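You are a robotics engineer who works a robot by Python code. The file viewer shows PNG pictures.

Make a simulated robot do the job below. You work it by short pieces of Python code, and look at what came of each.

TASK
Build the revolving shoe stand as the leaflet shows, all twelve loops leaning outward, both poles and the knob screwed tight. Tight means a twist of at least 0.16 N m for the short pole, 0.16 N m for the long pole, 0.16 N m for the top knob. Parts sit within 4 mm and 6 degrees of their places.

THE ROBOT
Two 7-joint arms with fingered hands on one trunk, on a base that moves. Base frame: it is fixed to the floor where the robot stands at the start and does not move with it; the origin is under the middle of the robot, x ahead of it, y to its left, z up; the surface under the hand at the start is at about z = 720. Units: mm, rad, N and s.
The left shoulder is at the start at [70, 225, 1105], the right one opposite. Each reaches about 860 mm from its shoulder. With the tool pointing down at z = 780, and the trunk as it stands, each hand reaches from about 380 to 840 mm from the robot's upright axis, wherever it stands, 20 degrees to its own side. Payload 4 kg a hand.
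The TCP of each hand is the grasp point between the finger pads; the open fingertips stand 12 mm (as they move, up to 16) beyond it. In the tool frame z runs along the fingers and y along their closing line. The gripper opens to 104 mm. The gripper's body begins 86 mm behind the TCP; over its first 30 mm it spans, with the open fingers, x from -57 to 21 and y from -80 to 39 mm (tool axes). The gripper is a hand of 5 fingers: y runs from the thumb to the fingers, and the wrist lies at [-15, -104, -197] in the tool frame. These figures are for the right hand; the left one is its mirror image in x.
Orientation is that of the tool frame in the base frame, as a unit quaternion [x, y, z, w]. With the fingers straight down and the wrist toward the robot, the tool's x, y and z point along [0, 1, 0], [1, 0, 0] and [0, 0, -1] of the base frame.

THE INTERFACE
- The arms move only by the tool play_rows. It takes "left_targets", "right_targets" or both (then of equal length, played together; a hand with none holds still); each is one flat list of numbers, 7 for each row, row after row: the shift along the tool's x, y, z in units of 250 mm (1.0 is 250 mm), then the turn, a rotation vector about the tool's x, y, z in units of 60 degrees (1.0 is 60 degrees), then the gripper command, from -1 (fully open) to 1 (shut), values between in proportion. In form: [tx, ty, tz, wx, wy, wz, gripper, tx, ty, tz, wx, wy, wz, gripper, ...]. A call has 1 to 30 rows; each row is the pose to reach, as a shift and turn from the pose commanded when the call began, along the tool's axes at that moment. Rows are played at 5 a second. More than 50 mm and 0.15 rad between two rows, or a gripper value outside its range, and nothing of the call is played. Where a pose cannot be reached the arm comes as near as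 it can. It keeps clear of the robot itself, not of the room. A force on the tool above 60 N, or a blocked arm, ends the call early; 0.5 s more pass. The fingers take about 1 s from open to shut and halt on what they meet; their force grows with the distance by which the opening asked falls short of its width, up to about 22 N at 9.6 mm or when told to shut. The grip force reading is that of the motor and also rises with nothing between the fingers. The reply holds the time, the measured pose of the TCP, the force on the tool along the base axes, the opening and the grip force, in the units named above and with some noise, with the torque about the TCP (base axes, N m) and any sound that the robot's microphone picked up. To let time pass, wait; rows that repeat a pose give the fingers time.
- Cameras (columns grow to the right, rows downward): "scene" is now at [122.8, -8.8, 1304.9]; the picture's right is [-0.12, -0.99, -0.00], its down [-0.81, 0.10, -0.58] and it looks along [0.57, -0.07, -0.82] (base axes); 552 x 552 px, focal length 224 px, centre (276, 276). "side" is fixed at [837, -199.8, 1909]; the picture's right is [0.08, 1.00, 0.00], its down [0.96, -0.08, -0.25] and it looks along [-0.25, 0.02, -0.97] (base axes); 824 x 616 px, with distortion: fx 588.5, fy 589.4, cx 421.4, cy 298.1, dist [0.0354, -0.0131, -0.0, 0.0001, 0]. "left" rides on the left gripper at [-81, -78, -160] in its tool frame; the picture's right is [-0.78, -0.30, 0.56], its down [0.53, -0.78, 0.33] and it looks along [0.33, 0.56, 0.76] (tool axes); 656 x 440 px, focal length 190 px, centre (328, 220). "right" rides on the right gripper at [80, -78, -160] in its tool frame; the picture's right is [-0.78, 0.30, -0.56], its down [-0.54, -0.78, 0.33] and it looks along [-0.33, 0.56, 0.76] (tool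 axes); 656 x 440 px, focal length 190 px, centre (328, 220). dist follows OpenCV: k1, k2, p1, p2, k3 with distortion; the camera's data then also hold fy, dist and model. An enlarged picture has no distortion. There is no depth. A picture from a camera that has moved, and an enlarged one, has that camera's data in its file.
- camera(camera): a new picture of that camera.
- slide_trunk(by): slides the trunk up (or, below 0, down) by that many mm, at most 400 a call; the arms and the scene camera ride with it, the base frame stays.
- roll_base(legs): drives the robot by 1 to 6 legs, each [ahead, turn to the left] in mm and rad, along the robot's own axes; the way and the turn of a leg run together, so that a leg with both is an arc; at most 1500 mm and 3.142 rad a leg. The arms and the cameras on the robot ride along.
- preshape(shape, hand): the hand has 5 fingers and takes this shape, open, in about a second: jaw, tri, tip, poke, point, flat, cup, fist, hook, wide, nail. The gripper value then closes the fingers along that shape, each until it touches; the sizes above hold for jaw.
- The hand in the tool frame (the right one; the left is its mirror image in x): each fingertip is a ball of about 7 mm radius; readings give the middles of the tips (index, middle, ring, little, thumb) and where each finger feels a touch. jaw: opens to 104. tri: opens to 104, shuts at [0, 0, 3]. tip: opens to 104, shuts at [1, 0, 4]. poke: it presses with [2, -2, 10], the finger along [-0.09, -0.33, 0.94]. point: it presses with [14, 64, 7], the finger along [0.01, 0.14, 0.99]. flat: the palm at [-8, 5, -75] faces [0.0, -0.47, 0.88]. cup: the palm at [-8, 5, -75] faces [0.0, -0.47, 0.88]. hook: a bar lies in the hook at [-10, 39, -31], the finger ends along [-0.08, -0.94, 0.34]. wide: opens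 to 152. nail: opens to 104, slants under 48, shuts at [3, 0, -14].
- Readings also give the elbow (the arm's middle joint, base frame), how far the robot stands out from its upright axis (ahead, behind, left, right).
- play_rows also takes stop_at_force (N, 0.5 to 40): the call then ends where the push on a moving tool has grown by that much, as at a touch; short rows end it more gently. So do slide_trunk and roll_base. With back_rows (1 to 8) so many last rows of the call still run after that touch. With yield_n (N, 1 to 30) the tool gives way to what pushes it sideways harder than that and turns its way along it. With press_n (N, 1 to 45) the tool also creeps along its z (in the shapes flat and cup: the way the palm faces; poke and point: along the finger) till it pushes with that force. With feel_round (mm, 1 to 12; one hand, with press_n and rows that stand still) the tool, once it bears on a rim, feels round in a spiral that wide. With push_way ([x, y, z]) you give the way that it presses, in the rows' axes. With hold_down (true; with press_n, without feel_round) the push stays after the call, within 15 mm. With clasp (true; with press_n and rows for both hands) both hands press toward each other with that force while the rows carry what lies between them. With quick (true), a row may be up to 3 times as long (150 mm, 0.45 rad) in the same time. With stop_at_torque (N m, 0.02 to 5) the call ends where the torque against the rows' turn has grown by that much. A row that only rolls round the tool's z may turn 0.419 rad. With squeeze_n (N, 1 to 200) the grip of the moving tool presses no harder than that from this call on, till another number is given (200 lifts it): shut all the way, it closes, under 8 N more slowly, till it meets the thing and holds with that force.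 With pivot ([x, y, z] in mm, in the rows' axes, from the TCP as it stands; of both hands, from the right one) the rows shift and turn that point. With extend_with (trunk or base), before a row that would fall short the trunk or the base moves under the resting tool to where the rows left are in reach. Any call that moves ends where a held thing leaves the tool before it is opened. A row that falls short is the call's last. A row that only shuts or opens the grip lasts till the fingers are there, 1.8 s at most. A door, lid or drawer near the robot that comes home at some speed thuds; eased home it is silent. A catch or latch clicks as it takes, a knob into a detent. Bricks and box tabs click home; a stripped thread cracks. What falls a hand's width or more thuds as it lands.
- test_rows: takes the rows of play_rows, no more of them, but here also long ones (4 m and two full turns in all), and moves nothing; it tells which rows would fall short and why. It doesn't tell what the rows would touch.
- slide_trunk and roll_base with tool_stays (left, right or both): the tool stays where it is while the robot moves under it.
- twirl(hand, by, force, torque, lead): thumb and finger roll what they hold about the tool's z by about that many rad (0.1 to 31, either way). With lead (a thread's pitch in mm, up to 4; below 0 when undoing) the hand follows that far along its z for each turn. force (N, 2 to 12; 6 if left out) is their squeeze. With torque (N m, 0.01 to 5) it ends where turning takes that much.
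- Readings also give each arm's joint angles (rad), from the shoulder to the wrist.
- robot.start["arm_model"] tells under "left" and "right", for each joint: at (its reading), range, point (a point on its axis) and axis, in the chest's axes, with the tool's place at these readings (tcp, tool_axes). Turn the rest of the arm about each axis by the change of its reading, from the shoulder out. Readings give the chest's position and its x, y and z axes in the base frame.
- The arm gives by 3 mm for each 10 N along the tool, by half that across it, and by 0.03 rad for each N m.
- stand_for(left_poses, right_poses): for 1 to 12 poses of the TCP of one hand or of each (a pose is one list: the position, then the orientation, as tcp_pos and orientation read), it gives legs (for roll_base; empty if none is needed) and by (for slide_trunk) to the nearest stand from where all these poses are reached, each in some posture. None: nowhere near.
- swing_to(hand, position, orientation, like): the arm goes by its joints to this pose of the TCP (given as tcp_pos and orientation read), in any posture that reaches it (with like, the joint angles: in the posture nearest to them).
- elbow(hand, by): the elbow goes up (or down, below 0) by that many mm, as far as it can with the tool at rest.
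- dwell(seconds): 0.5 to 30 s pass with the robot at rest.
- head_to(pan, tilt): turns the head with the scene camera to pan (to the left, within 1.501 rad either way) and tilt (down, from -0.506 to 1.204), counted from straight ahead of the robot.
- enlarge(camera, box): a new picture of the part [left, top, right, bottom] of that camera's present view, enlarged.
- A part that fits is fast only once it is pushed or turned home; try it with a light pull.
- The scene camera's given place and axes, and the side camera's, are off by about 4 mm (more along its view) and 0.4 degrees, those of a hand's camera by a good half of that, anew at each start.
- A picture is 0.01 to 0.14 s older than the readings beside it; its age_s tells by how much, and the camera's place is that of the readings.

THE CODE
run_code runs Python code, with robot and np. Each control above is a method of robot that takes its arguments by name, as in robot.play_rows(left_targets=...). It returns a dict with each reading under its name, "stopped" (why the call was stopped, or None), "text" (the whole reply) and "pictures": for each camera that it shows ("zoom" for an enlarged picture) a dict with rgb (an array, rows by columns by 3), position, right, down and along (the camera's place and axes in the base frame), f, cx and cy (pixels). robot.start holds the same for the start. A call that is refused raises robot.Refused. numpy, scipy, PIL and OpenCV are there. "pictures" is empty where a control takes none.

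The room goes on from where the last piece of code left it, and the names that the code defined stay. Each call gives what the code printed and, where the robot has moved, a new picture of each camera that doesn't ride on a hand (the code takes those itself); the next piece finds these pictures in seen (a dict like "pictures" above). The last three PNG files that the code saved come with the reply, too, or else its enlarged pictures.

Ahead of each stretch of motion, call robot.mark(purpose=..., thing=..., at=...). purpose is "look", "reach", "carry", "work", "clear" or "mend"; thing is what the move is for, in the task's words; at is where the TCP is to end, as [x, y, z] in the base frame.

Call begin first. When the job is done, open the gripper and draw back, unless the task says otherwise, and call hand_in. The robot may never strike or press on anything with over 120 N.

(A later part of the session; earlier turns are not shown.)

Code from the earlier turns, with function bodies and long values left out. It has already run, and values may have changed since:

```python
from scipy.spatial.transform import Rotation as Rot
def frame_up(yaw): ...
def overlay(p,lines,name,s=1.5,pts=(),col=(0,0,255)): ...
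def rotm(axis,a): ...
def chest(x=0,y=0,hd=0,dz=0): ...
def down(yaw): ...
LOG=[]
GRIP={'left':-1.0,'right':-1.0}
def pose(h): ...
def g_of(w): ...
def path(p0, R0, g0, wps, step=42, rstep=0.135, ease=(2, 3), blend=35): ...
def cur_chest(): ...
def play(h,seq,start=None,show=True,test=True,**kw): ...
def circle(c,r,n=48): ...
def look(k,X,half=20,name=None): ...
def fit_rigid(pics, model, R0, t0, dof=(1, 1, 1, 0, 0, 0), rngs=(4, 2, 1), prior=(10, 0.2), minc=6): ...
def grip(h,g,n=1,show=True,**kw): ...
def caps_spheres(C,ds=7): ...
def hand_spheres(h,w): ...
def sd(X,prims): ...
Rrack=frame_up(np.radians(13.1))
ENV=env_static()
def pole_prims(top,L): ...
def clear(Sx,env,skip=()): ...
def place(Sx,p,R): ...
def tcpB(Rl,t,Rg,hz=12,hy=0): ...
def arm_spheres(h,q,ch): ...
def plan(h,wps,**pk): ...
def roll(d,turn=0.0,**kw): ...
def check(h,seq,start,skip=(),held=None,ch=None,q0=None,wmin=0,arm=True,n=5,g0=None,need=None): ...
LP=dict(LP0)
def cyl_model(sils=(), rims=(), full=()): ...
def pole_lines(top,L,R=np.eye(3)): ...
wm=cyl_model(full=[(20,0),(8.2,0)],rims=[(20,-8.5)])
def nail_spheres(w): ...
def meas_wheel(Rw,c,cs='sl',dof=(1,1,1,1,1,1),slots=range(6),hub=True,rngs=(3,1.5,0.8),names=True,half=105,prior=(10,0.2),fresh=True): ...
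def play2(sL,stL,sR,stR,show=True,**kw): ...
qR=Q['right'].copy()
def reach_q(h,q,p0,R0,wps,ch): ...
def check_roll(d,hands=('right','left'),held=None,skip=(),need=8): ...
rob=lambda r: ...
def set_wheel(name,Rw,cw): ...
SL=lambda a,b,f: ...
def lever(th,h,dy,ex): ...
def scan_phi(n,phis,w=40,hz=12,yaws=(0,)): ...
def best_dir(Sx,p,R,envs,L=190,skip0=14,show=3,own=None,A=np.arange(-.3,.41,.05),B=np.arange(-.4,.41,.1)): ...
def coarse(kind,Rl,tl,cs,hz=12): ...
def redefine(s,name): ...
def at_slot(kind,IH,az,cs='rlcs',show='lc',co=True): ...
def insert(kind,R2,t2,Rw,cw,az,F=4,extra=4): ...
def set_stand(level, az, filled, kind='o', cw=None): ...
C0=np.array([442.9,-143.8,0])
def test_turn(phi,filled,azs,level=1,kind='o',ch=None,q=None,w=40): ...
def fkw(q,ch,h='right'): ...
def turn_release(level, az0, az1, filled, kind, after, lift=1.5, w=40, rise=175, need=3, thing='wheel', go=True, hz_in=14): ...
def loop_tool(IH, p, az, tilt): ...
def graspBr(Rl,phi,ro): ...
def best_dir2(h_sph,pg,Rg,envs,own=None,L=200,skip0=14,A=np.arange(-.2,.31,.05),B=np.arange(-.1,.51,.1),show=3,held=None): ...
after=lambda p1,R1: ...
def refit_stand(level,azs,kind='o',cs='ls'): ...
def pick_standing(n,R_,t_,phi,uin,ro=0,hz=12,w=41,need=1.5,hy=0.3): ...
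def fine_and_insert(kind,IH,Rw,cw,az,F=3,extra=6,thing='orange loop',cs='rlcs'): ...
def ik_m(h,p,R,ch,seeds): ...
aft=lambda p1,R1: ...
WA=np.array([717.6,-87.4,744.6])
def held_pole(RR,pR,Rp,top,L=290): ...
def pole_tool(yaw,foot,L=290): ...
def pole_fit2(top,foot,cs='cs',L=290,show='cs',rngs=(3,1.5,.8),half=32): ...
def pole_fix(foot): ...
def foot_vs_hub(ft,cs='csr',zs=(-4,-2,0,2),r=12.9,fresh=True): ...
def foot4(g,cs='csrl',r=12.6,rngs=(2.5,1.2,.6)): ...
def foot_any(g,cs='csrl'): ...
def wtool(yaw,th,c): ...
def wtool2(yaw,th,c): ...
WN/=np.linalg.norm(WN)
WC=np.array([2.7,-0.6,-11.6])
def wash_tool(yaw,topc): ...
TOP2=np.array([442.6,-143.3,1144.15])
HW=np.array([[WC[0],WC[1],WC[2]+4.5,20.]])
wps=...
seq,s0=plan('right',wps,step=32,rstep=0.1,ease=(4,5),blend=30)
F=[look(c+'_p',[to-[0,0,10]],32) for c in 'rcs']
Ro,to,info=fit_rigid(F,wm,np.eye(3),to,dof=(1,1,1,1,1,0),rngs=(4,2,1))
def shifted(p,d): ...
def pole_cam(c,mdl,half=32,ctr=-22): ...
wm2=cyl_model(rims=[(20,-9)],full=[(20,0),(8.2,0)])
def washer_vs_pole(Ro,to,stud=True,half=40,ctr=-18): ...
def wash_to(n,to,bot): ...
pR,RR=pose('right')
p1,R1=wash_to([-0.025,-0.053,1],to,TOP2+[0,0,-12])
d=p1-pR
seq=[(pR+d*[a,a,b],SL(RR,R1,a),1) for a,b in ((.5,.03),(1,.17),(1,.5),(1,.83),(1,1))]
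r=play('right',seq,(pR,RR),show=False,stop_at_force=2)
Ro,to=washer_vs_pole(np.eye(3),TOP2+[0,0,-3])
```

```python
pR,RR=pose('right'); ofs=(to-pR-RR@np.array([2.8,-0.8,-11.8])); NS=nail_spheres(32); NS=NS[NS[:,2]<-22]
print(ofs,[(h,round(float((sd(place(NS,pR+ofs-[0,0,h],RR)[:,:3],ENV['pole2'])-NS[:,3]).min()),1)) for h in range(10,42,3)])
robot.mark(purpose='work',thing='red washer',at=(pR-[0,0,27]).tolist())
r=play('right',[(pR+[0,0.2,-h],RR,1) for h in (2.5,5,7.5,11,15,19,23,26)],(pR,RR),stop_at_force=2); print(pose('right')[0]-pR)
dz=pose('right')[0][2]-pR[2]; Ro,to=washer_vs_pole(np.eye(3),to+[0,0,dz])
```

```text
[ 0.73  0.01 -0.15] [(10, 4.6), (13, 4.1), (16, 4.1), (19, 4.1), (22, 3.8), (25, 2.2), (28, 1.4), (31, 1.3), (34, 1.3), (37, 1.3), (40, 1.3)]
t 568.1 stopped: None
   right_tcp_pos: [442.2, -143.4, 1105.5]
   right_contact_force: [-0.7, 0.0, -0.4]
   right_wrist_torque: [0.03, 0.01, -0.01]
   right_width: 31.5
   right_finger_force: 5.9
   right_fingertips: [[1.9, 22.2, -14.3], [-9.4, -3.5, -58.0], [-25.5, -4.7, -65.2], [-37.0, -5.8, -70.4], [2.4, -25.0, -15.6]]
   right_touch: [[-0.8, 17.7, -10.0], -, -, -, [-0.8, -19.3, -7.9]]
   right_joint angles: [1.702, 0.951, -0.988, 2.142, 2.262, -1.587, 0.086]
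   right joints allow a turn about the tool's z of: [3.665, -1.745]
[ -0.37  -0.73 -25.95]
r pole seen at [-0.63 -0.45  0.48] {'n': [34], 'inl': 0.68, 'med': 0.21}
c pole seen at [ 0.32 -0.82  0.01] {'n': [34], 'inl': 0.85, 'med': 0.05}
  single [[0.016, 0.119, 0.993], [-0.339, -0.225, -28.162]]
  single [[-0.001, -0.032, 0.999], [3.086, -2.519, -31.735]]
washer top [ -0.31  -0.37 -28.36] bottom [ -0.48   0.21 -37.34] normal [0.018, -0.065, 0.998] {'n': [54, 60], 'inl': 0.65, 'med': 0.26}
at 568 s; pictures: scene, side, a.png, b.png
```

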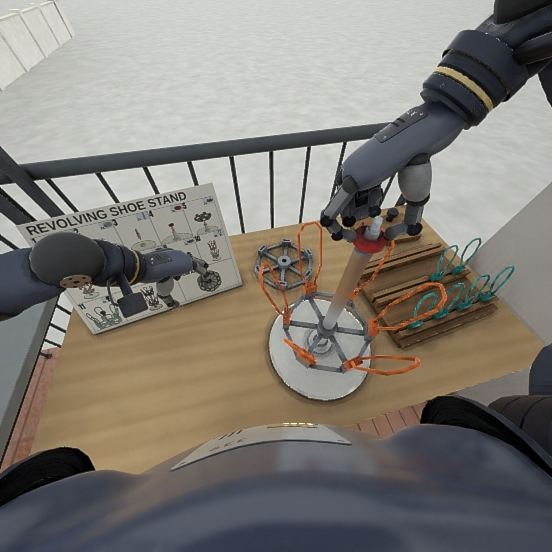

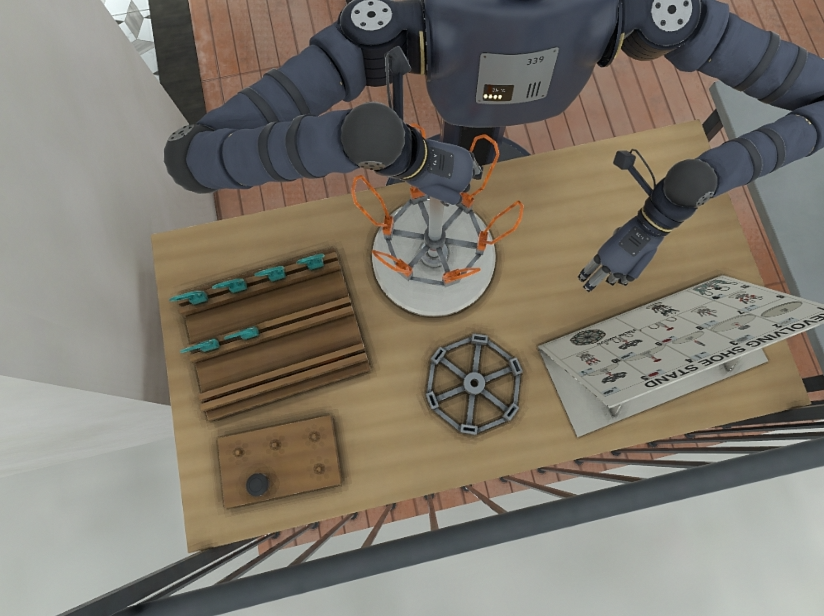

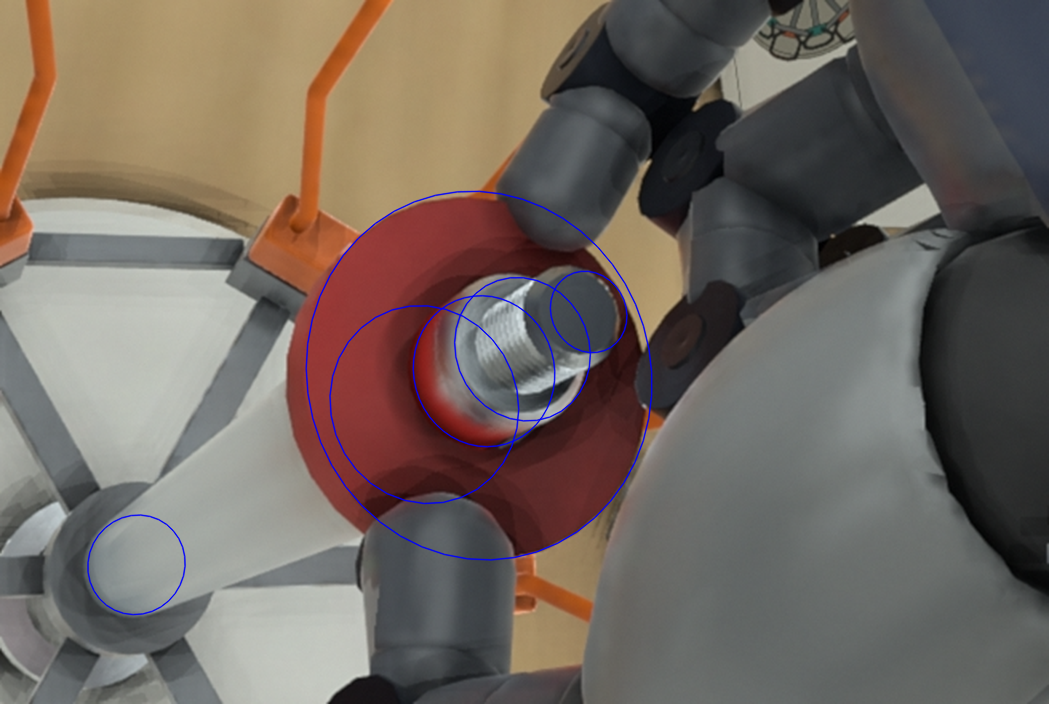

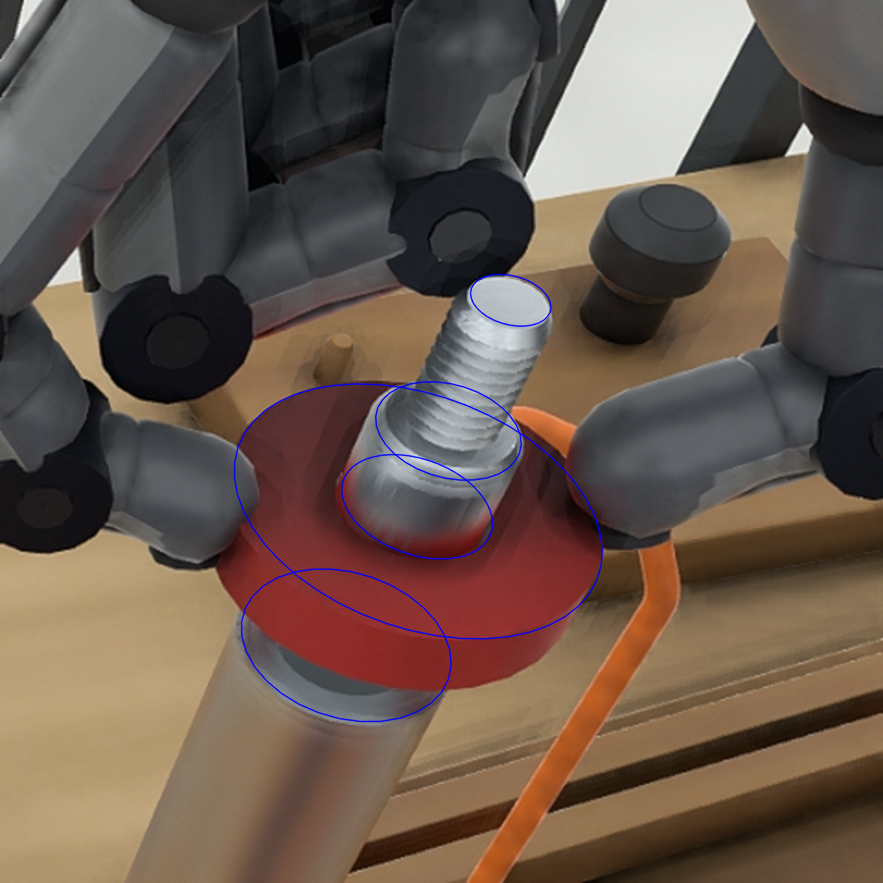

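```python
pR,RR=pose('right')
r=play('right',[(pR+[0,0.2,-h],RR,1) for h in (4,8,11,13,14.5,16)],(pR,RR),stop_at_force=1.5,show=False); print(r['stopped'],r['right_contact_force'],pose('right')[0]-pR,r.get('right_touch'))
look('c_p',[TOP2-[0,0,35]],40,'a.png')
RA,cA=meas_wheel(frame_up(np.radians(-13)),WA,'lcs',names=False)
for L_ in LOG:
    if 200<L_['clock']<218:
        R_=Rot.from_quat(L_['left_orientation']).as_matrix()
        print(L_['clock'],str(L_['stopped'])[:20],L_['left_tcp_pos'],'z',R_[:,2].round(2).tolist(),'yaw',round(np.degrees(np.arctan2(R_[1,1],R_[0,1]))),'w',L_['left_width'],L_['left_finger_force'],L_['left_contact_force'],[L_['left_fingertips'][i] for i in (0,1,4)],L_.get('left_touch'))
```

```text
stopped in row 6 (right hand): the force on the tool changed by as much as was asked; the commanded pose now lies on the row's line, as far along as the tool got [-1.0, -0.4, 0.3] [  1.25   0.37 -13.52] [[0.3, 17.9, -11.1], None, None, None, [-0.6, -19.0, -7.9]]
wheel lcs [717.61 -87.25 745.41] az -12.87 up [-0.0015, -0.0008, 1.0] {'n': [169, 268, 264], 'inl': 0.74, 'med': 0.19}
200.9 None [418.5, 165.2, 763.5] z [0.0, -0.0, -1.0] yaw -41 w 61.3 0.0 [0.4, -0.2, -0.4] [[-9.3, 37.9, 3.6], [9.1, 37.5, 4.3], [0.0, -38.4, 2.6]] None
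202.2 None [419.3, 165.2, 739.4] z [-0.01, -0.0, -1.0] yaw -41 w 56.5 0.0 [0.5, -0.5, 0.0] [[-8.9, 34.7, 3.9], [8.6, 35.2, 3.8], [0.1, -35.1, 2.9]] None
203.7 None [419.4, 165.1, 739.4] z [-0.0, -0.01, -1.0] yaw -41 w 38.6 15.3 [-0.1, 1.5, 0.0] [[-6.4, 26.1, 4.2], [7.3, 29.4, 4.3], [0.0, -27.1, 3.3]] [[-10.8, 27.0, 11.6], [9.2, 27.9, 12.0], None, None, [1.1, -22.2, 2.8]]
205.0 None [418.4, 165.2, 775.2] z [-0.0, -0.0, -1.0] yaw -41 w 37.4 22.0 [-0.6, 1.4, -1.2] [[-6.4, 26.1, 4.2], [7.3, 29.4, 4.3], [0.2, -26.1, 3.5]] [[-9.1, 26.7, 12.0], [10.5, 28.0, 11.8], None, None, [1.8, -21.8, 2.9]]
207.9 None [439.1, -145.5, 899.1] z [0.02, -0.01, -1.0] yaw -36 w 36.7 21.5 [-0.3, 0.3, -1.1] [[-6.4, 26.1, 4.2], [7.3, 29.4, 4.3], [0.2, -26.1, 3.5]] [[-9.8, 27.7, 12.5], [10.7, 28.0, 11.7], None, None, [2.3, -20.9, 3.3]]
210.1 stopped in row 9 (le [444.4, -143.8, 874.1] z [0.02, -0.02, -1.0] yaw -36 w 35.5 21.9 [0.1, 0.0, -1.4] [[-5.5, 25.8, 4.2], [6.5, 29.7, 4.6], [0.2, -23.9, 1.4]] [[-9.5, 27.9, 12.0], [9.7, 27.4, 12.0], None, None, [1.4, -19.8, 3.3]]
212.8 stopped in row 10 (l [440.8, -143.5, 848.0] z [0.05, -0.03, -1.0] yaw -36 w 35.3 22.2 [-0.1, -0.4, -0.3] [[-5.5, 25.8, 4.2], [6.5, 27.2, 3.7], [0.2, -23.9, 1.4]] [[-9.3, 27.0, 11.7], [9.6, 26.5, 11.9], None, None, [1.1, -20.6, 3.4]]
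217.1 None [375.9, 148.9, 884.0] z [0.01, -0.0, -1.0] yaw -48 w 61.4 0.1 [0.1, 0.5, 0.1] [[-9.7, 37.2, 4.4], [9.2, 38.2, 4.0], [-0.1, -38.4, 3.1]] None
217.9 None [376.1, 148.9, 884.1] z [0.01, -0.0, -1.0] yaw -48 w 61.4 0.0 [0.2, -0.2, -0.9] [[-9.7, 37.2, 4.4], [9.2, 38.2, 4.0], [-0.1, -38.4, 3.1]] None
at 570 s; pictures: scene, side, a.png
```

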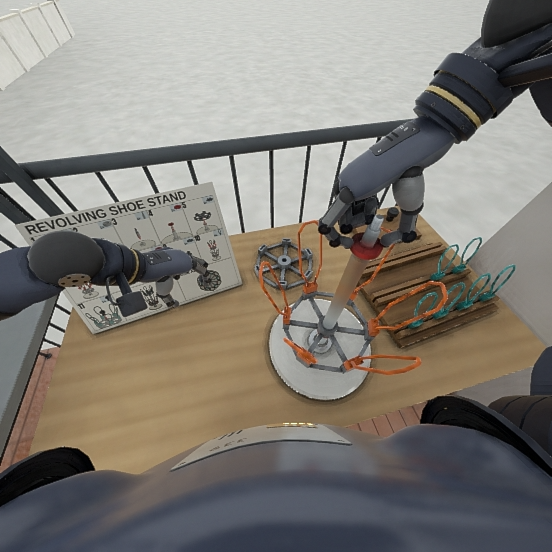

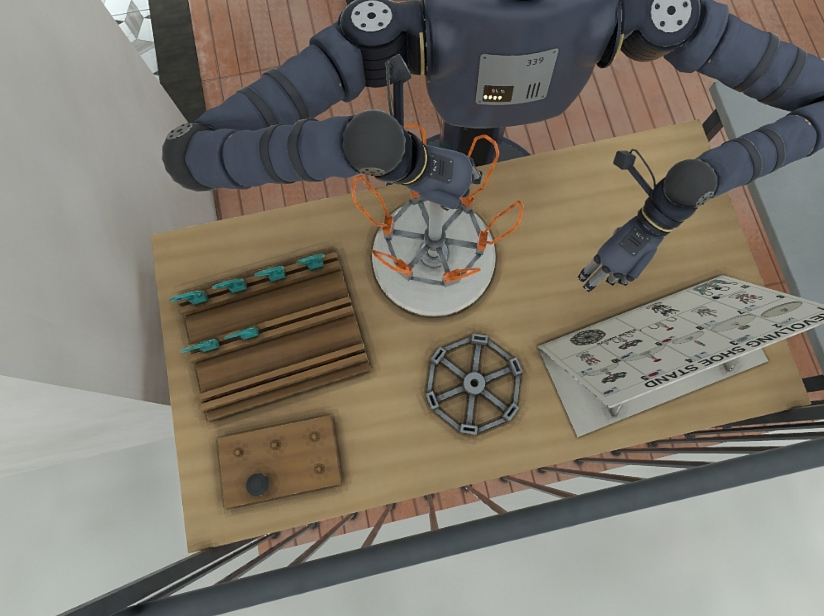

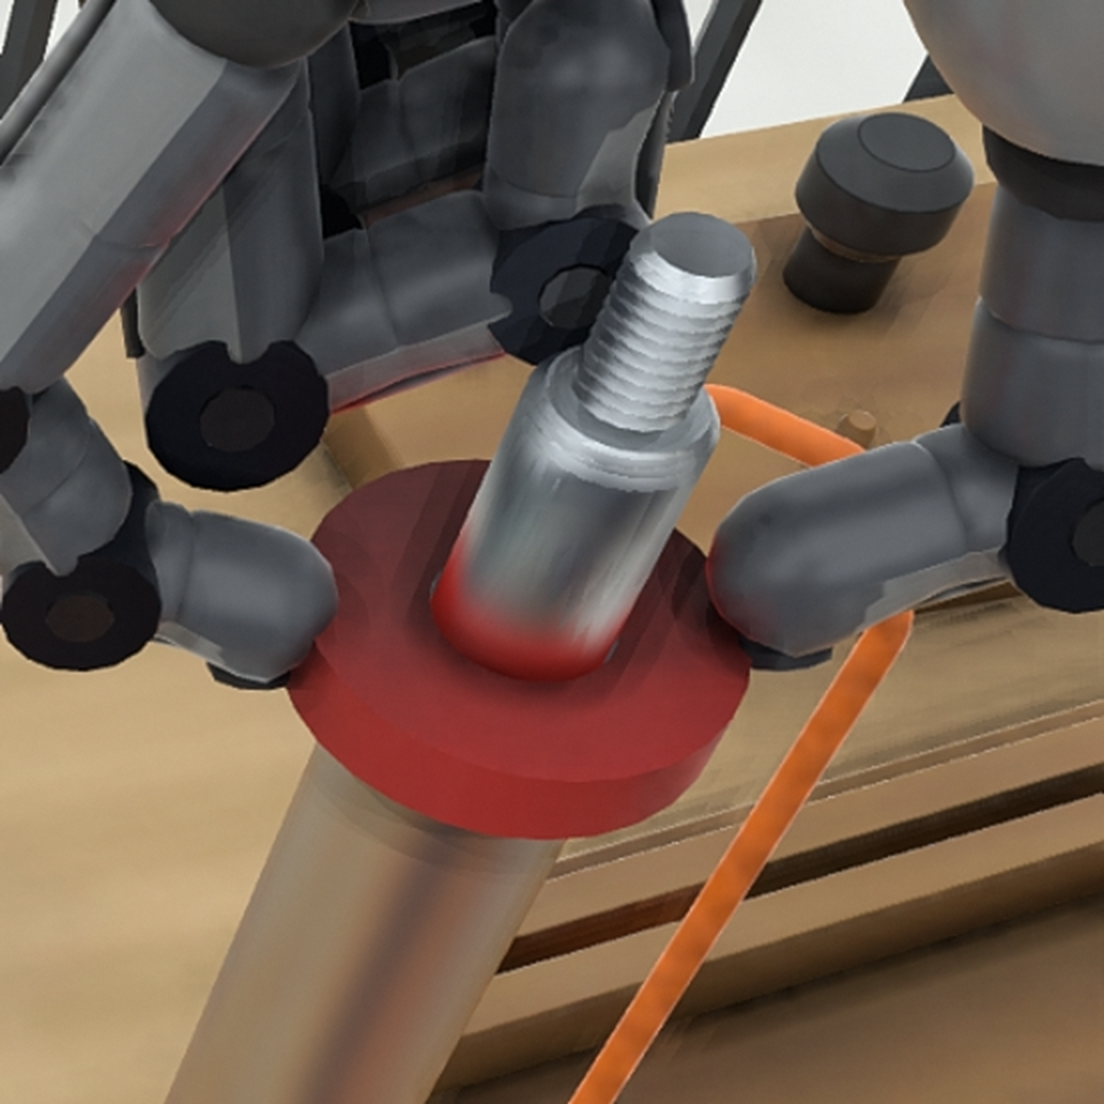

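```python
WHL1={'R':frame_up(np.radians(135.2)),'c':C0+[0,0,854.0]}; set_stand(1,135.2,(0,-60,-120,-180,-240,-300),'o')
ENV['washer2']=[('cyl',TOP2,20,TOP2[2]-51,TOP2[2]-42)]
chB=chest(-24,0,0,0)
def pick_scan(n,phis=(11,),ros=(0,),ch=chB,w=40,yaws=(0,)):
    k,Rl,tl=LP[n]; E=dict(ENV); E[n]=ENV[n][1:8]
    for phi in phis:
      for ro in ros:
       for yw in yaws:
        Rg=graspBr(Rl@rotm([0,0,1],np.radians(yw)),phi,ro); pg=tcpB(Rl,tl,Rg,hz=12.5)
        q,e,m,j,me=reach_q('right',qR,*fkw(qR,ch),[(pg+[0,0,150],Rg,0),(pg,None,0)],ch)
        print(n,phi,ro,yw,clear(place(hand_spheres('right',w),pg,Rg),E,('rack',))[:3],clear(arm_spheres('right',q,ch),ENV)[:2],f'e{e:.0f} m{m:.2f}j{j}')
pick_scan('T1',(0,5,11),(0,6,10,13))
for n in ('T2','T3','T4','T5','T6'): pick_scan(n,(5,11),(0,))
```

```text
T1 0 0 0 [(-16.9, 'S4'), (-7.8, 'T1'), (7.0, 'T2')] [(-14.2, 'S4'), (60.3, 'S3')] e0 m0.15j6
T1 0 6 0 [(-9.6, 'T1'), (-3.3, 'S4'), (2.6, 'T2')] [(-0.7, 'S4'), (67.5, 'S3')] e0 m0.20j6
T1 0 10 0 [(-7.8, 'T1'), (-1.0, 'T2'), (8.2, 'S4')] [(10.8, 'S4'), (74.0, 'S3')] e0 m0.23j6
T1 0 13 0 [(-8.3, 'T1'), (-3.5, 'T2'), (17.8, 'S4')] [(20.4, 'S4'), (79.7, 'S3')] e0 m0.25j6
T1 5 0 0 [(-2.8, 'T1'), (-2.4, 'S4'), (8.2, 'T2')] [(0.5, 'S4'), (77.1, 'S3')] e0 m0.18j6
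T1 5 6 0 [(-3.7, 'T1'), (4.3, 'T2'), (6.3, 'S4')] [(9.0, 'S4'), (83.6, 'S3')] e0 m0.24j6
T1 5 10 0 [(-3.8, 'T1'), (1.4, 'T2'), (15.4, 'S4')] [(18.0, 'S4'), (89.4, 'S3')] e0 m0.27j6
T1 5 13 0 [(-4.1, 'T1'), (-0.5, 'T2'), (23.5, 'S4')] [(26.1, 'S4'), (94.5, 'S3')] e0 m0.30j6
T1 11 0 0 [(0.8, 'S4'), (3.6, 'T1'), (9.6, 'T2')] [(3.4, 'S4'), (71.3, 'S5')] e0 m0.23j6
T1 11 6 0 [(2.2, 'T1'), (7.2, 'T2'), (16.8, 'S4')] [(19.4, 'S4'), (92.3, 'S5')] e0 m0.29j6
T1 11 10 0 [(1.0, 'T1'), (5.5, 'T2'), (27.4, 'S4')] [(30.0, 'S4'), (104.4, 'T1')] e0 m0.33j6
T1 11 13 0 [(0.8, 'T1'), (4.1, 'T2'), (33.9, 'S4')] [(36.5, 'S4'), (102.9, 'T1')] e0 m0.35j6
T2 5 0 0 [(-2.8, 'T2'), (8.1, 'T3'), (9.7, 'T1')] [(60.4, 'S4'), (72.7, 'T1')] e0 m0.29j6
T2 11 0 0 [(3.6, 'T2'), (9.6, 'T3'), (12.4, 'T1')] [(69.7, 'S4'), (80.7, 'T1')] e0 m0.36j6
T3 5 0 0 [(-2.8, 'T3'), (8.2, 'T4'), (9.7, 'T2')] [(72.6, 'T2'), (80.5, 'T1')] e0 m0.42j6
T3 11 0 0 [(3.6, 'T3'), (9.6, 'T4'), (12.5, 'T2')] [(80.6, 'T2'), (87.9, 'T1')] e0 m0.45j4
T4 5 0 0 [(-2.8, 'T4'), (9.6, 'T3'), (47.3, 'table')] [(72.8, 'T3'), (80.5, 'T2')] e0 m0.46j4
T4 11 0 0 [(3.6, 'T4'), (12.4, 'T3'), (47.4, 'table')] [(80.8, 'T3'), (87.9, 'T2')] e0 m0.46j4
T5 5 0 0 [(-2.8, 'T5'), (8.4, 'T6'), (13.6, 'T3')] [(71.6, 'T2'), (79.6, 'T1')] e0 m0.47j4
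T5 11 0 0 [(3.6, 'T5'), (4.8, 'T3'), (9.9, 'T6')] [(60.4, 'T2'), (69.3, 'T1')] e0 m0.47j4
T6 5 0 0 [(-2.8, 'T6'), (10.1, 'T5'), (13.7, 'T4')] [(71.2, 'T3'), (72.6, 'T5')] e0 m0.48j4
T6 11 0 0 [(3.6, 'T6'), (4.7, 'T4'), (12.9, 'T5')] [(60.1, 'T3'), (69.1, 'T2')] e0 m0.47j4
at 570 s; pictures: none, as the robot has not moved
```

```python
def best_dir3(n,pg,Rg,ch,w=41,L=170,skip0=14,A=np.arange(-.3,.21,.05),B=np.arange(-.4,.41,.1),held=None,show=2):
    E={k:v for k,v in ENV.items() if k[0] in 'STU' or k in('wheel1','wheel2','pole2')}; E[n]=ENV[n][1:8]
    q=reach_q('right',qR,*fkw(qR,ch),[(pg+[0,0,170],Rg,0),(pg,None,0)],ch)[0]; AS=arm_spheres('right',q,ch); wr=pg+Rg@[-15,-104,-197]; AS=AS[np.linalg.norm(AS[:,:3]-wr,axis=1)<170]
    S0=np.r_[place(hand_spheres('right',w),pg,Rg),AS]; out=[]; ss=np.arange(skip0,L,12)
    E={k:v for k,v in E.items() if (sd(S0[::3,:3],v)).min()<150}
    for a in A:
        for b in B:
            u=Rrack@np.array([b,a,1.]); u/=np.linalg.norm(u)
            out.append((clear(np.concatenate([S0+np.r_[u*s,0] for s in ss]),E)[:4],round(float(a),2),round(float(b),2),u))
    out.sort(key=lambda x:-min(v-(6 if k[0] in 'SUw' else 0) for v,k in x[0])+3*np.hypot(x[1],x[2]))
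    for o in out[:show]: print(o[:3])
    return out[0][3]
k,Rl,tl=LP['T1']; Rg1=graspBr(Rl,13,6); pg1=tcpB(Rl,tl,Rg1,hz=12.5); uin=best_dir3('T1',pg1,Rg1,chB)
ppre=pg1+uin*150; print(ppre)
pR,RR=pose('right'); g=g_of(50); away=-RR[:,0]*[1,1,0]
wR=[(pR+away*5+[0,0,45],None,None),(pR+[45,-40,75],SL(RR,Rg1,0.12),None),(np.array([600,-370,1090]),SL(RR,Rg1,0.72),None),(ppre+[160,0,0],Rg1,None)]
sR=[(pR,RR,g)]+path(pR,RR,g,wR,rstep=0.143,blend=18); check('right',sR,(pR,RR),g0=g,skip=('pole2','washer2'),n=5)
NS=nail_spheres(50); print([round(float((sd(place(NS,p,R)[:,:3],ENV['pole2']+ENV['washer2'])-NS[:,3]).min())) for p,R,_ in sR[:9]])
set_wheel('wheelA',RA,cA); RgL=down(-43); pgL=cA-[0,0,3]-RgL@[0,0.8,0]
sL,stL=plan('left',[(np.array([660,-5,860]),RgL,None),(pgL+[0,0,55],RgL,g_of(58)),(pgL+[0,0,22],RgL,None)]); check('left',sL,stL,n=5)
for yw in (-43,-58):
    q,e,m,j,me=reach_q('left',np.array([2.06,-0.01,-1.06,1.8,-1.57,1.66,-1.98]),*fkw(np.array([2.06,-0.01,-1.06,1.8,-1.57,1.66,-1.98]),chB,'left'),[(TOP2+[0,0,45],down(yw),0)],chB); print(yw,e,me,q)
```

```text
([(8.2, 'T1'), (8.9, 'T2'), (12.9, 'S4'), (50.4, 'S3')], -0.3, -0.0)
([(6.4, 'T1'), (8.0, 'T2'), (15.4, 'S4'), (51.5, 'S3')], -0.3, 0.1)
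[ 408.99 -398.25  919.86]
25 rows; ik err 0.0 margin 0.21 j 6 | ['hand-T2:72.6@24', 'hand-T5:77.9@24', 'hand-T1:79.0@24', 'arm-S5:79.2@0', 'hand-S3:84.2@24'] q [ 1.54  1.41 -1.49  2.25  1.06 -1.79  2.19]
[1, 3, 12, 21, 42, 62, 79, 97, 111]
12 rows; ik err 0.0 margin 0.14 j 4 | ['hand-S2:8.6@8', 'hand-wheelA:13.9@11', 'hand-S1:22.5@5', 'hand-table:34.9@11', 'hand-leaflet:57.0@5'] q [ 1.13  0.18 -1.39  1.36 -2.29  0.98 -2.67]
-43 3.434000542186169e-05 0.41227531094684433 [ 1.96  0.01 -1.14  1.38 -1.67  1.56 -2.46]
-58 6.175740308589028e-05 0.2507576036881818 [ 1.9   0.02 -1.08  1.33 -1.59  1.52 -2.75]
at 570 s; pictures: none, as the robot has not moved
```

```python
sL,stL=plan('left',[(np.array([680,20,835]),RgL,None),(pgL+[3,8,42],RgL,g_of(58)),(pgL+[0,0,22],RgL,None)],step=30,blend=25); check('left',sL,stL,n=5,need=12)
robot.mark(purpose='reach',thing='wheel',at=pgL.tolist())
sLd=[(*stL,GRIP['left'])]*6+sL
r=play2(sLd,stL,sR,(pR,RR),show=False); print(r['clock'],r['stopped'],r['left_contact_force'],r['right_contact_force'])
pL,RL=pose('left'); RA2,cA2=meas_wheel(RA,cA,'l',dof=(1,1,0,0,0,1),names=False); RA3,cA3=meas_wheel(RA,cA,'cs',dof=(1,1,0,0,0,1),names=False)
print('hub in tool',RL.T@(cA2-pL),RL.T@(cA3-pL))
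look('c_p',[TOP2-[0,0,35]],40,'a.png'); look('l_p',[cA],50,'b.png')
```

```text
15 rows; ik err 0.0 margin 0.14 j 4 | ['hand-wheelA:13.9@14', 'hand-leaflet:22.4@7', 'hand-S2:25.8@11', 'hand-table:34.9@14', 'hand-S1:46.5@7'] q [ 1.13  0.18 -1.38  1.36 -2.29  0.98 -2.68]
576.2 None [0.1, -0.6, 0.5] [-1.0, -0.8, 0.7]
wheel l [717.75 -86.37 745.41] az -12.72 up [-0.0015, -0.0008, 1.0] {'n': [247], 'inl': 0.79, 'med': 0.21}
wheel cs [717.57 -87.25 745.41] az -12.86 up [-0.0015, -0.0008, 1.0] {'n': [241, 181], 'inl': 0.78, 'med': 0.18}
hub in tool [ 2.65 -0.32 19.25] [ 1.88  0.16 19.24]
at 576 s; pictures: scene, side, a.png, b.png
```

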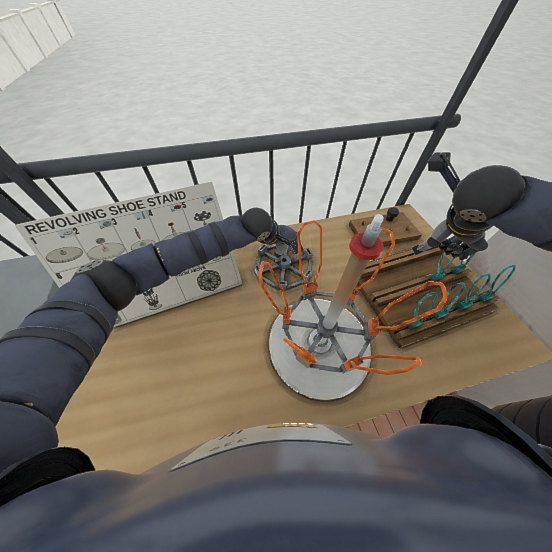

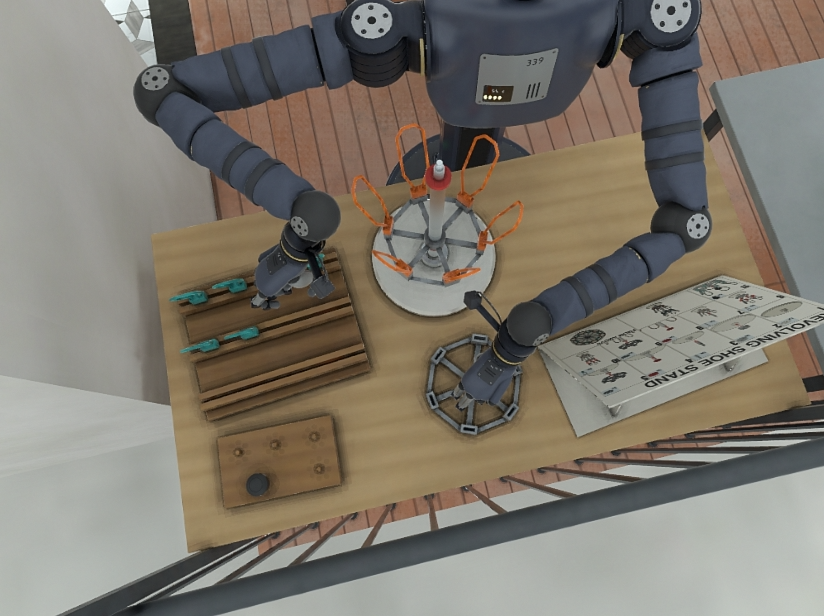

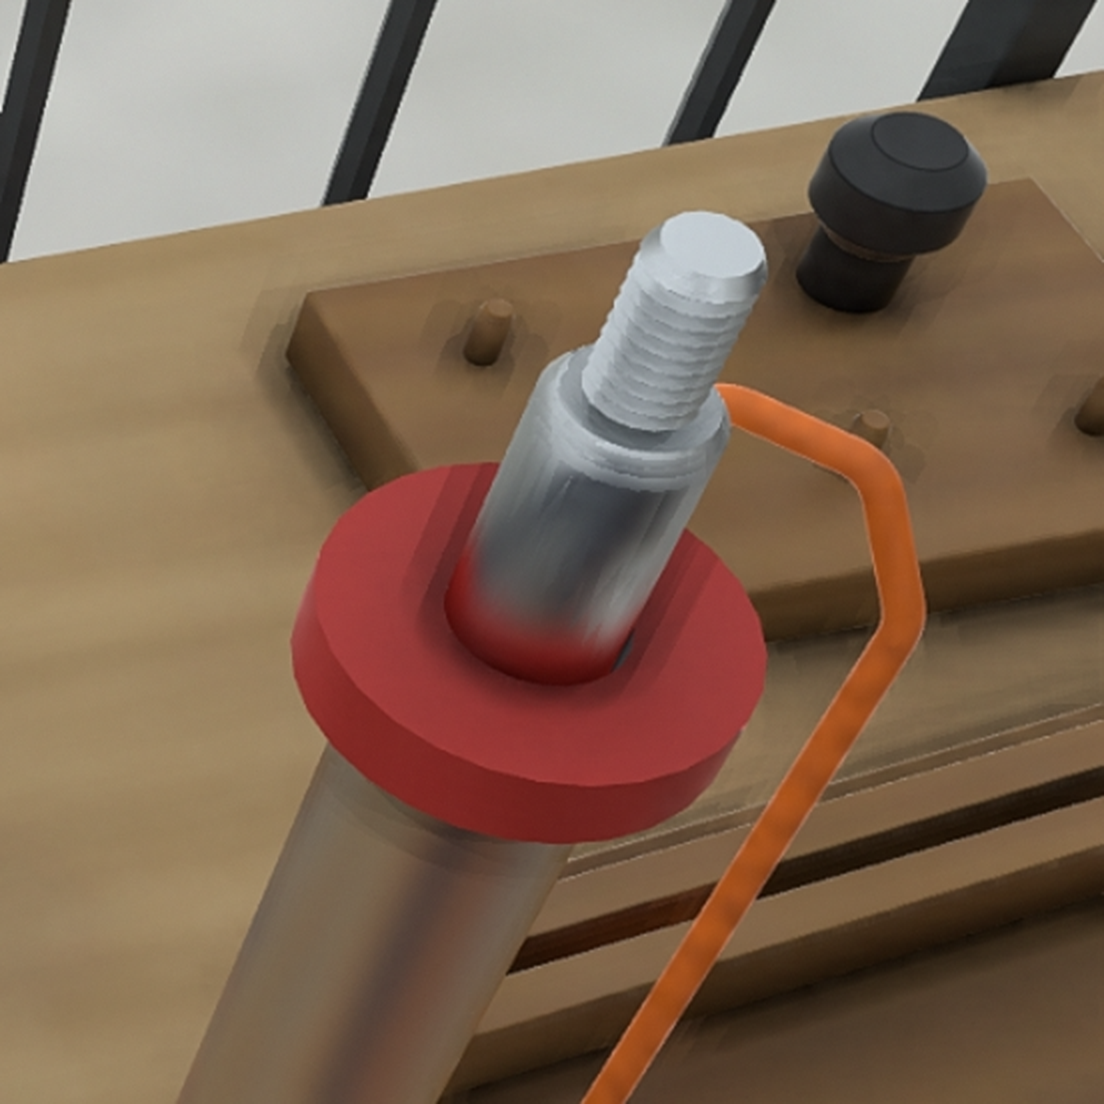

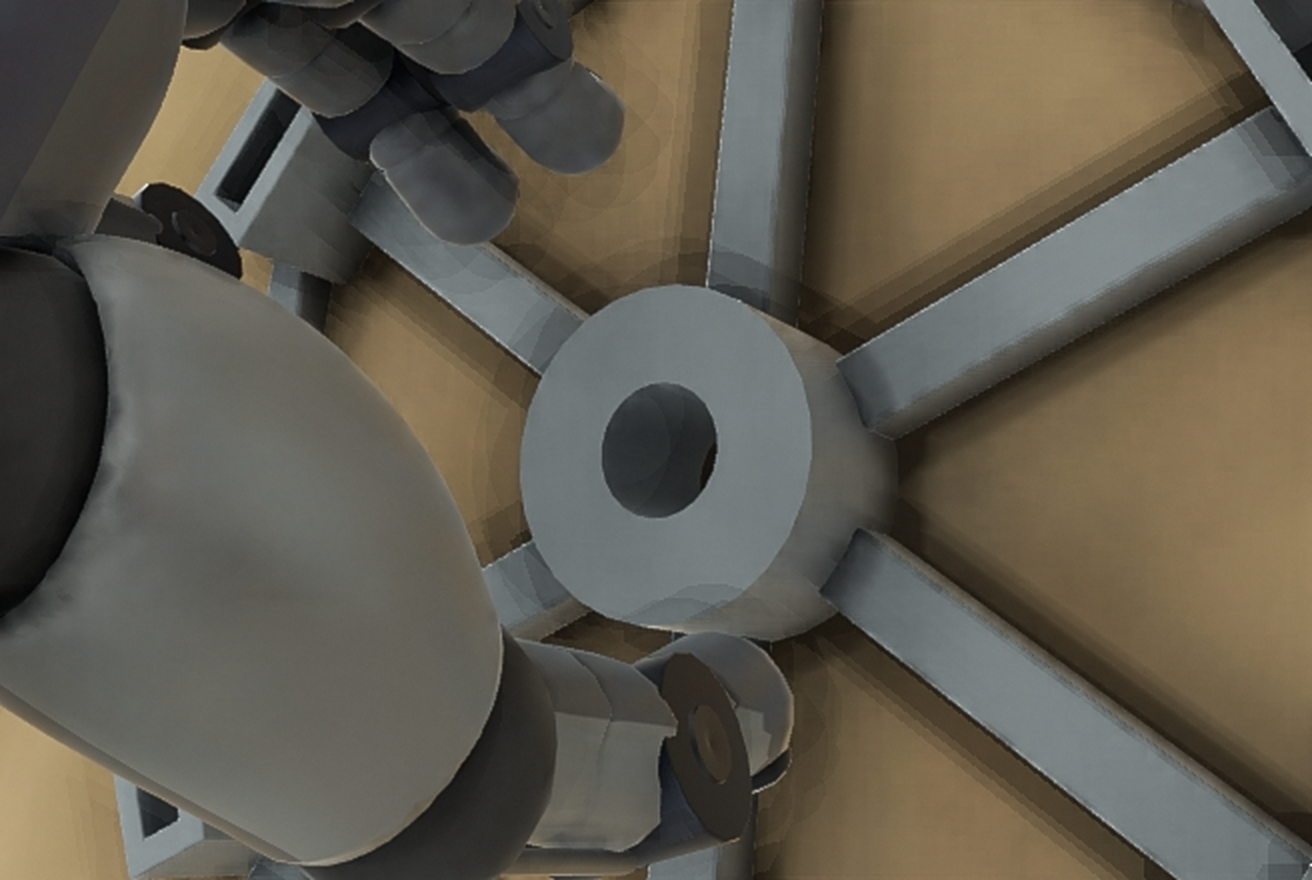

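```python
hub=(cA2+cA3)/2; pgL=hub-[0,0,3.2]-RgL@[0,0.8,0]
r=play('left',[(pL+(pgL-pL)*[a,a,b],SL(RL,RgL,a),GRIP['left']) for a,b in ((.7,.25),(1,.6),(1,.88),(1,1))],(pL,RL),show=False); print(r['stopped'],r.get('left_touch'),pose('left')[0]-pgL)
r=grip('left',1,n=2,squeeze_n=22)
pL,RL=pose('left'); print(RL.T@(hub-pL))
```

```text
None None [ 0.99 -0.68 -0.76]
t 579.1 stopped: None
   left_tcp_pos: [716.8, -86.4, 741.2]
   left_contact_force: [0.0, 0.5, -0.2]
   left_mean force: [-0.04, -0.05, 0.13]
   left_wrist_torque: [-0.04, 0.0, 0.01]
   left_width: 33.6
   left_finger_force: 15.4
   left_fingertips: [[-10.2, 21.2, 4.5], [9.0, 21.9, 3.2], [25.0, -7.8, -60.2], [36.0, -8.0, -66.1], [-0.5, -25.0, 2.6]]
   left_touch: [[-8.3, 18.2, 4.8], [5.5, 19.2, 2.7], -, -, [-1.4, -19.5, 2.9]]
   left_joint angles: [1.105, 0.183, -1.417, 1.335, -2.309, 0.92, -2.67]
   left joints allow a turn about the tool's z of: [0.175, -1.571]
[-0.29 -0.27 -3.95]
at 579 s; pictures: scene, side
```

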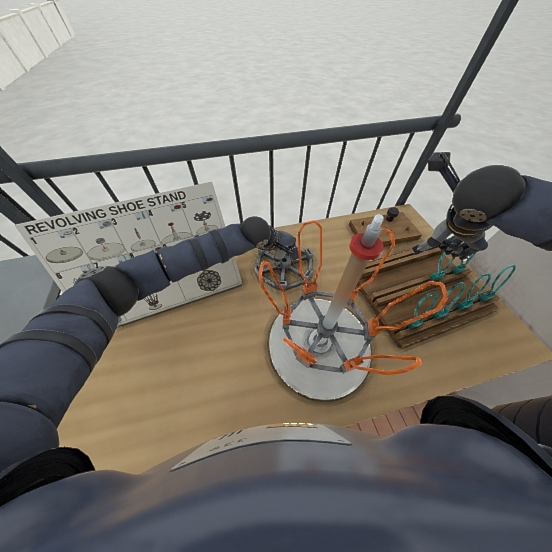

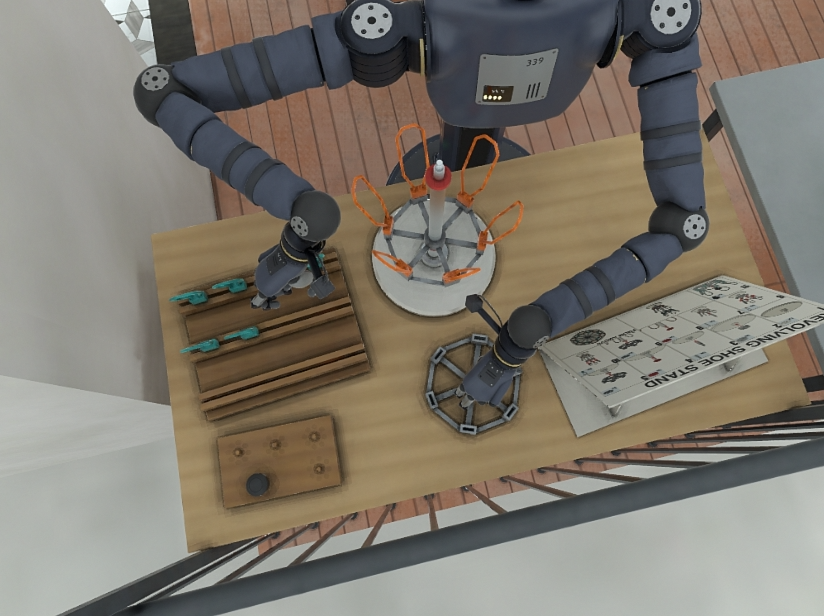

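```python
def held_wheel(pL,RL,Rw,cw):
    C=[]
    for i in range(6):
        a=Rw@frame_up(np.radians(90+60*i)); b=Rw@frame_up(np.radians(150+60*i))
        C+=[(cw+a@[-9,90,-8],cw+a@[9,90,-8],9),(cw+a@[-9,90,-18],cw+a@[9,90,-18],9),(cw+a@[0,20,-20],cw+a@[0,85,-20],6),(cw+a@[0,90,-20],cw+b@[0,90,-20],5)]
    C+=[(cw+Rw@[0,0,-13],cw+Rw@[0,0,-13],14)]
    S=caps_spheres(C,ds=8); S[:,:3]=(S[:,:3]-pL)@RL; return S
ENV.pop('wheelA',None); HWh=held_wheel(pL,RL,RA,hub); IW=(RL.T@RA,RL.T@(hub-pL))
pT=np.array([TOP2[0]+160,TOP2[1],1192.]); RT=rotm([0,0,1],np.radians(-2))@RL
wps=[(pL+[3,0,30],None,None),(pL+[28,0,150],None,None),(pL+[15,-10,320],None,None),(np.array([660,-125,1175.]),RT,None),(pT,RT,None)]
seq,s0=plan('left',wps,step=36,ease=(4,4)); qe=check('left',seq,s0,held=HWh,n=7,skip=('table',))
S=np.r_[place(HWh,pT,RT),place(hand_spheres('left',34),pT,RT),arm_spheres('left',qe,cur_chest())]; print(min(clear(S+[-160*f,0,0,0],ENV)[0] for f in np.linspace(0,1,11)))
check_roll(-160,hands=('right',))
```

```text
19 rows; ik err 0.0 margin 0.25 j 7 | ['hand-S2:22.5@4', 'held-leaflet:50.4@0', 'held-base:57.8@0', 'held-S2:58.8@11', 'held-pole2:65.8@18', 'hand-wheel1:68.0@0', 'hand-leaflet:80.5@0'] q [ 1.88 -0.03 -1.03  1.37 -1.76  1.63 -2.51]
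(24.8, 'pole2')
roll check [('right', (32.7, 'T2', np.float64(0.5)))]
at 579 s; pictures: none, as the robot has not moved
```

```python
robot.mark(purpose='carry',thing='wheel',at=(TOP2+[0,0,-20]).tolist())
r=play('left',seq,s0); 
if not r['stopped']:
    pL,RL=pose('left'); Rw,cw=meas_wheel(RL@IW[0],pL+RL@IW[1],'lcs',names=False,rngs=(5,2.5,1))
    if Rw[2,2]>0.995 and cw[2]-26-105*np.hypot(*Rw[:2,2])>TOP2[2]+10:
        IW=(RL.T@Rw,RL.T@(cw-pL)); print('in hand',IW[1]); roll(-160)
        pL,RL=pose('left'); Rw,cw=meas_wheel(RL@IW[0],pL+RL@IW[1],'lcs',rngs=(4,2,1))
```

```text
t 583.3 stopped: None
   left_tcp_pos: [603.6, -145.2, 1194.0]
   left_contact_force: [0.5, -0.6, -1.6]
   left_wrist_torque: [-0.02, -0.02, 0.0]
   left_width: 29.9
   left_finger_force: 22.3
   left_fingertips: [[-7.9, 21.9, 3.9], [9.0, 21.9, 3.2], [24.9, -4.0, -65.4], [36.8, -5.9, -71.6], [-0.5, -25.0, 2.6]]
   left_touch: [[-8.5, 18.3, 4.3], [6.6, 17.9, 4.2], -, -, [-0.8, -20.0, 2.8]]
   left_joint angles: [1.915, -0.019, -1.065, 1.36, -1.717, 1.597, -2.51]
   left joints allow a turn about the tool's z of: [0.349, -1.222]
wheel lcs [ 604.25 -146.13 1197.26] az -15.15 up [0.0064, -0.0139, 0.9999] {'n': [140, 232, 225], 'inl': 0.69, 'med': 0.23}
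in hand [-0.25  2.37 -4.03]
rolled None [-25.1, 1.6, 0.001] [-25.4, -0.3, 1106.9]
wheel lcs [ 440.86 -145.37 1198.13] az -16.41 up [0.015, 0.0031, 0.9999] {'n': [235, 235, 223], 'inl': 0.77, 'med': 0.22}
at 585 s; pictures: scene, side, a.png, b.png, c.png
```

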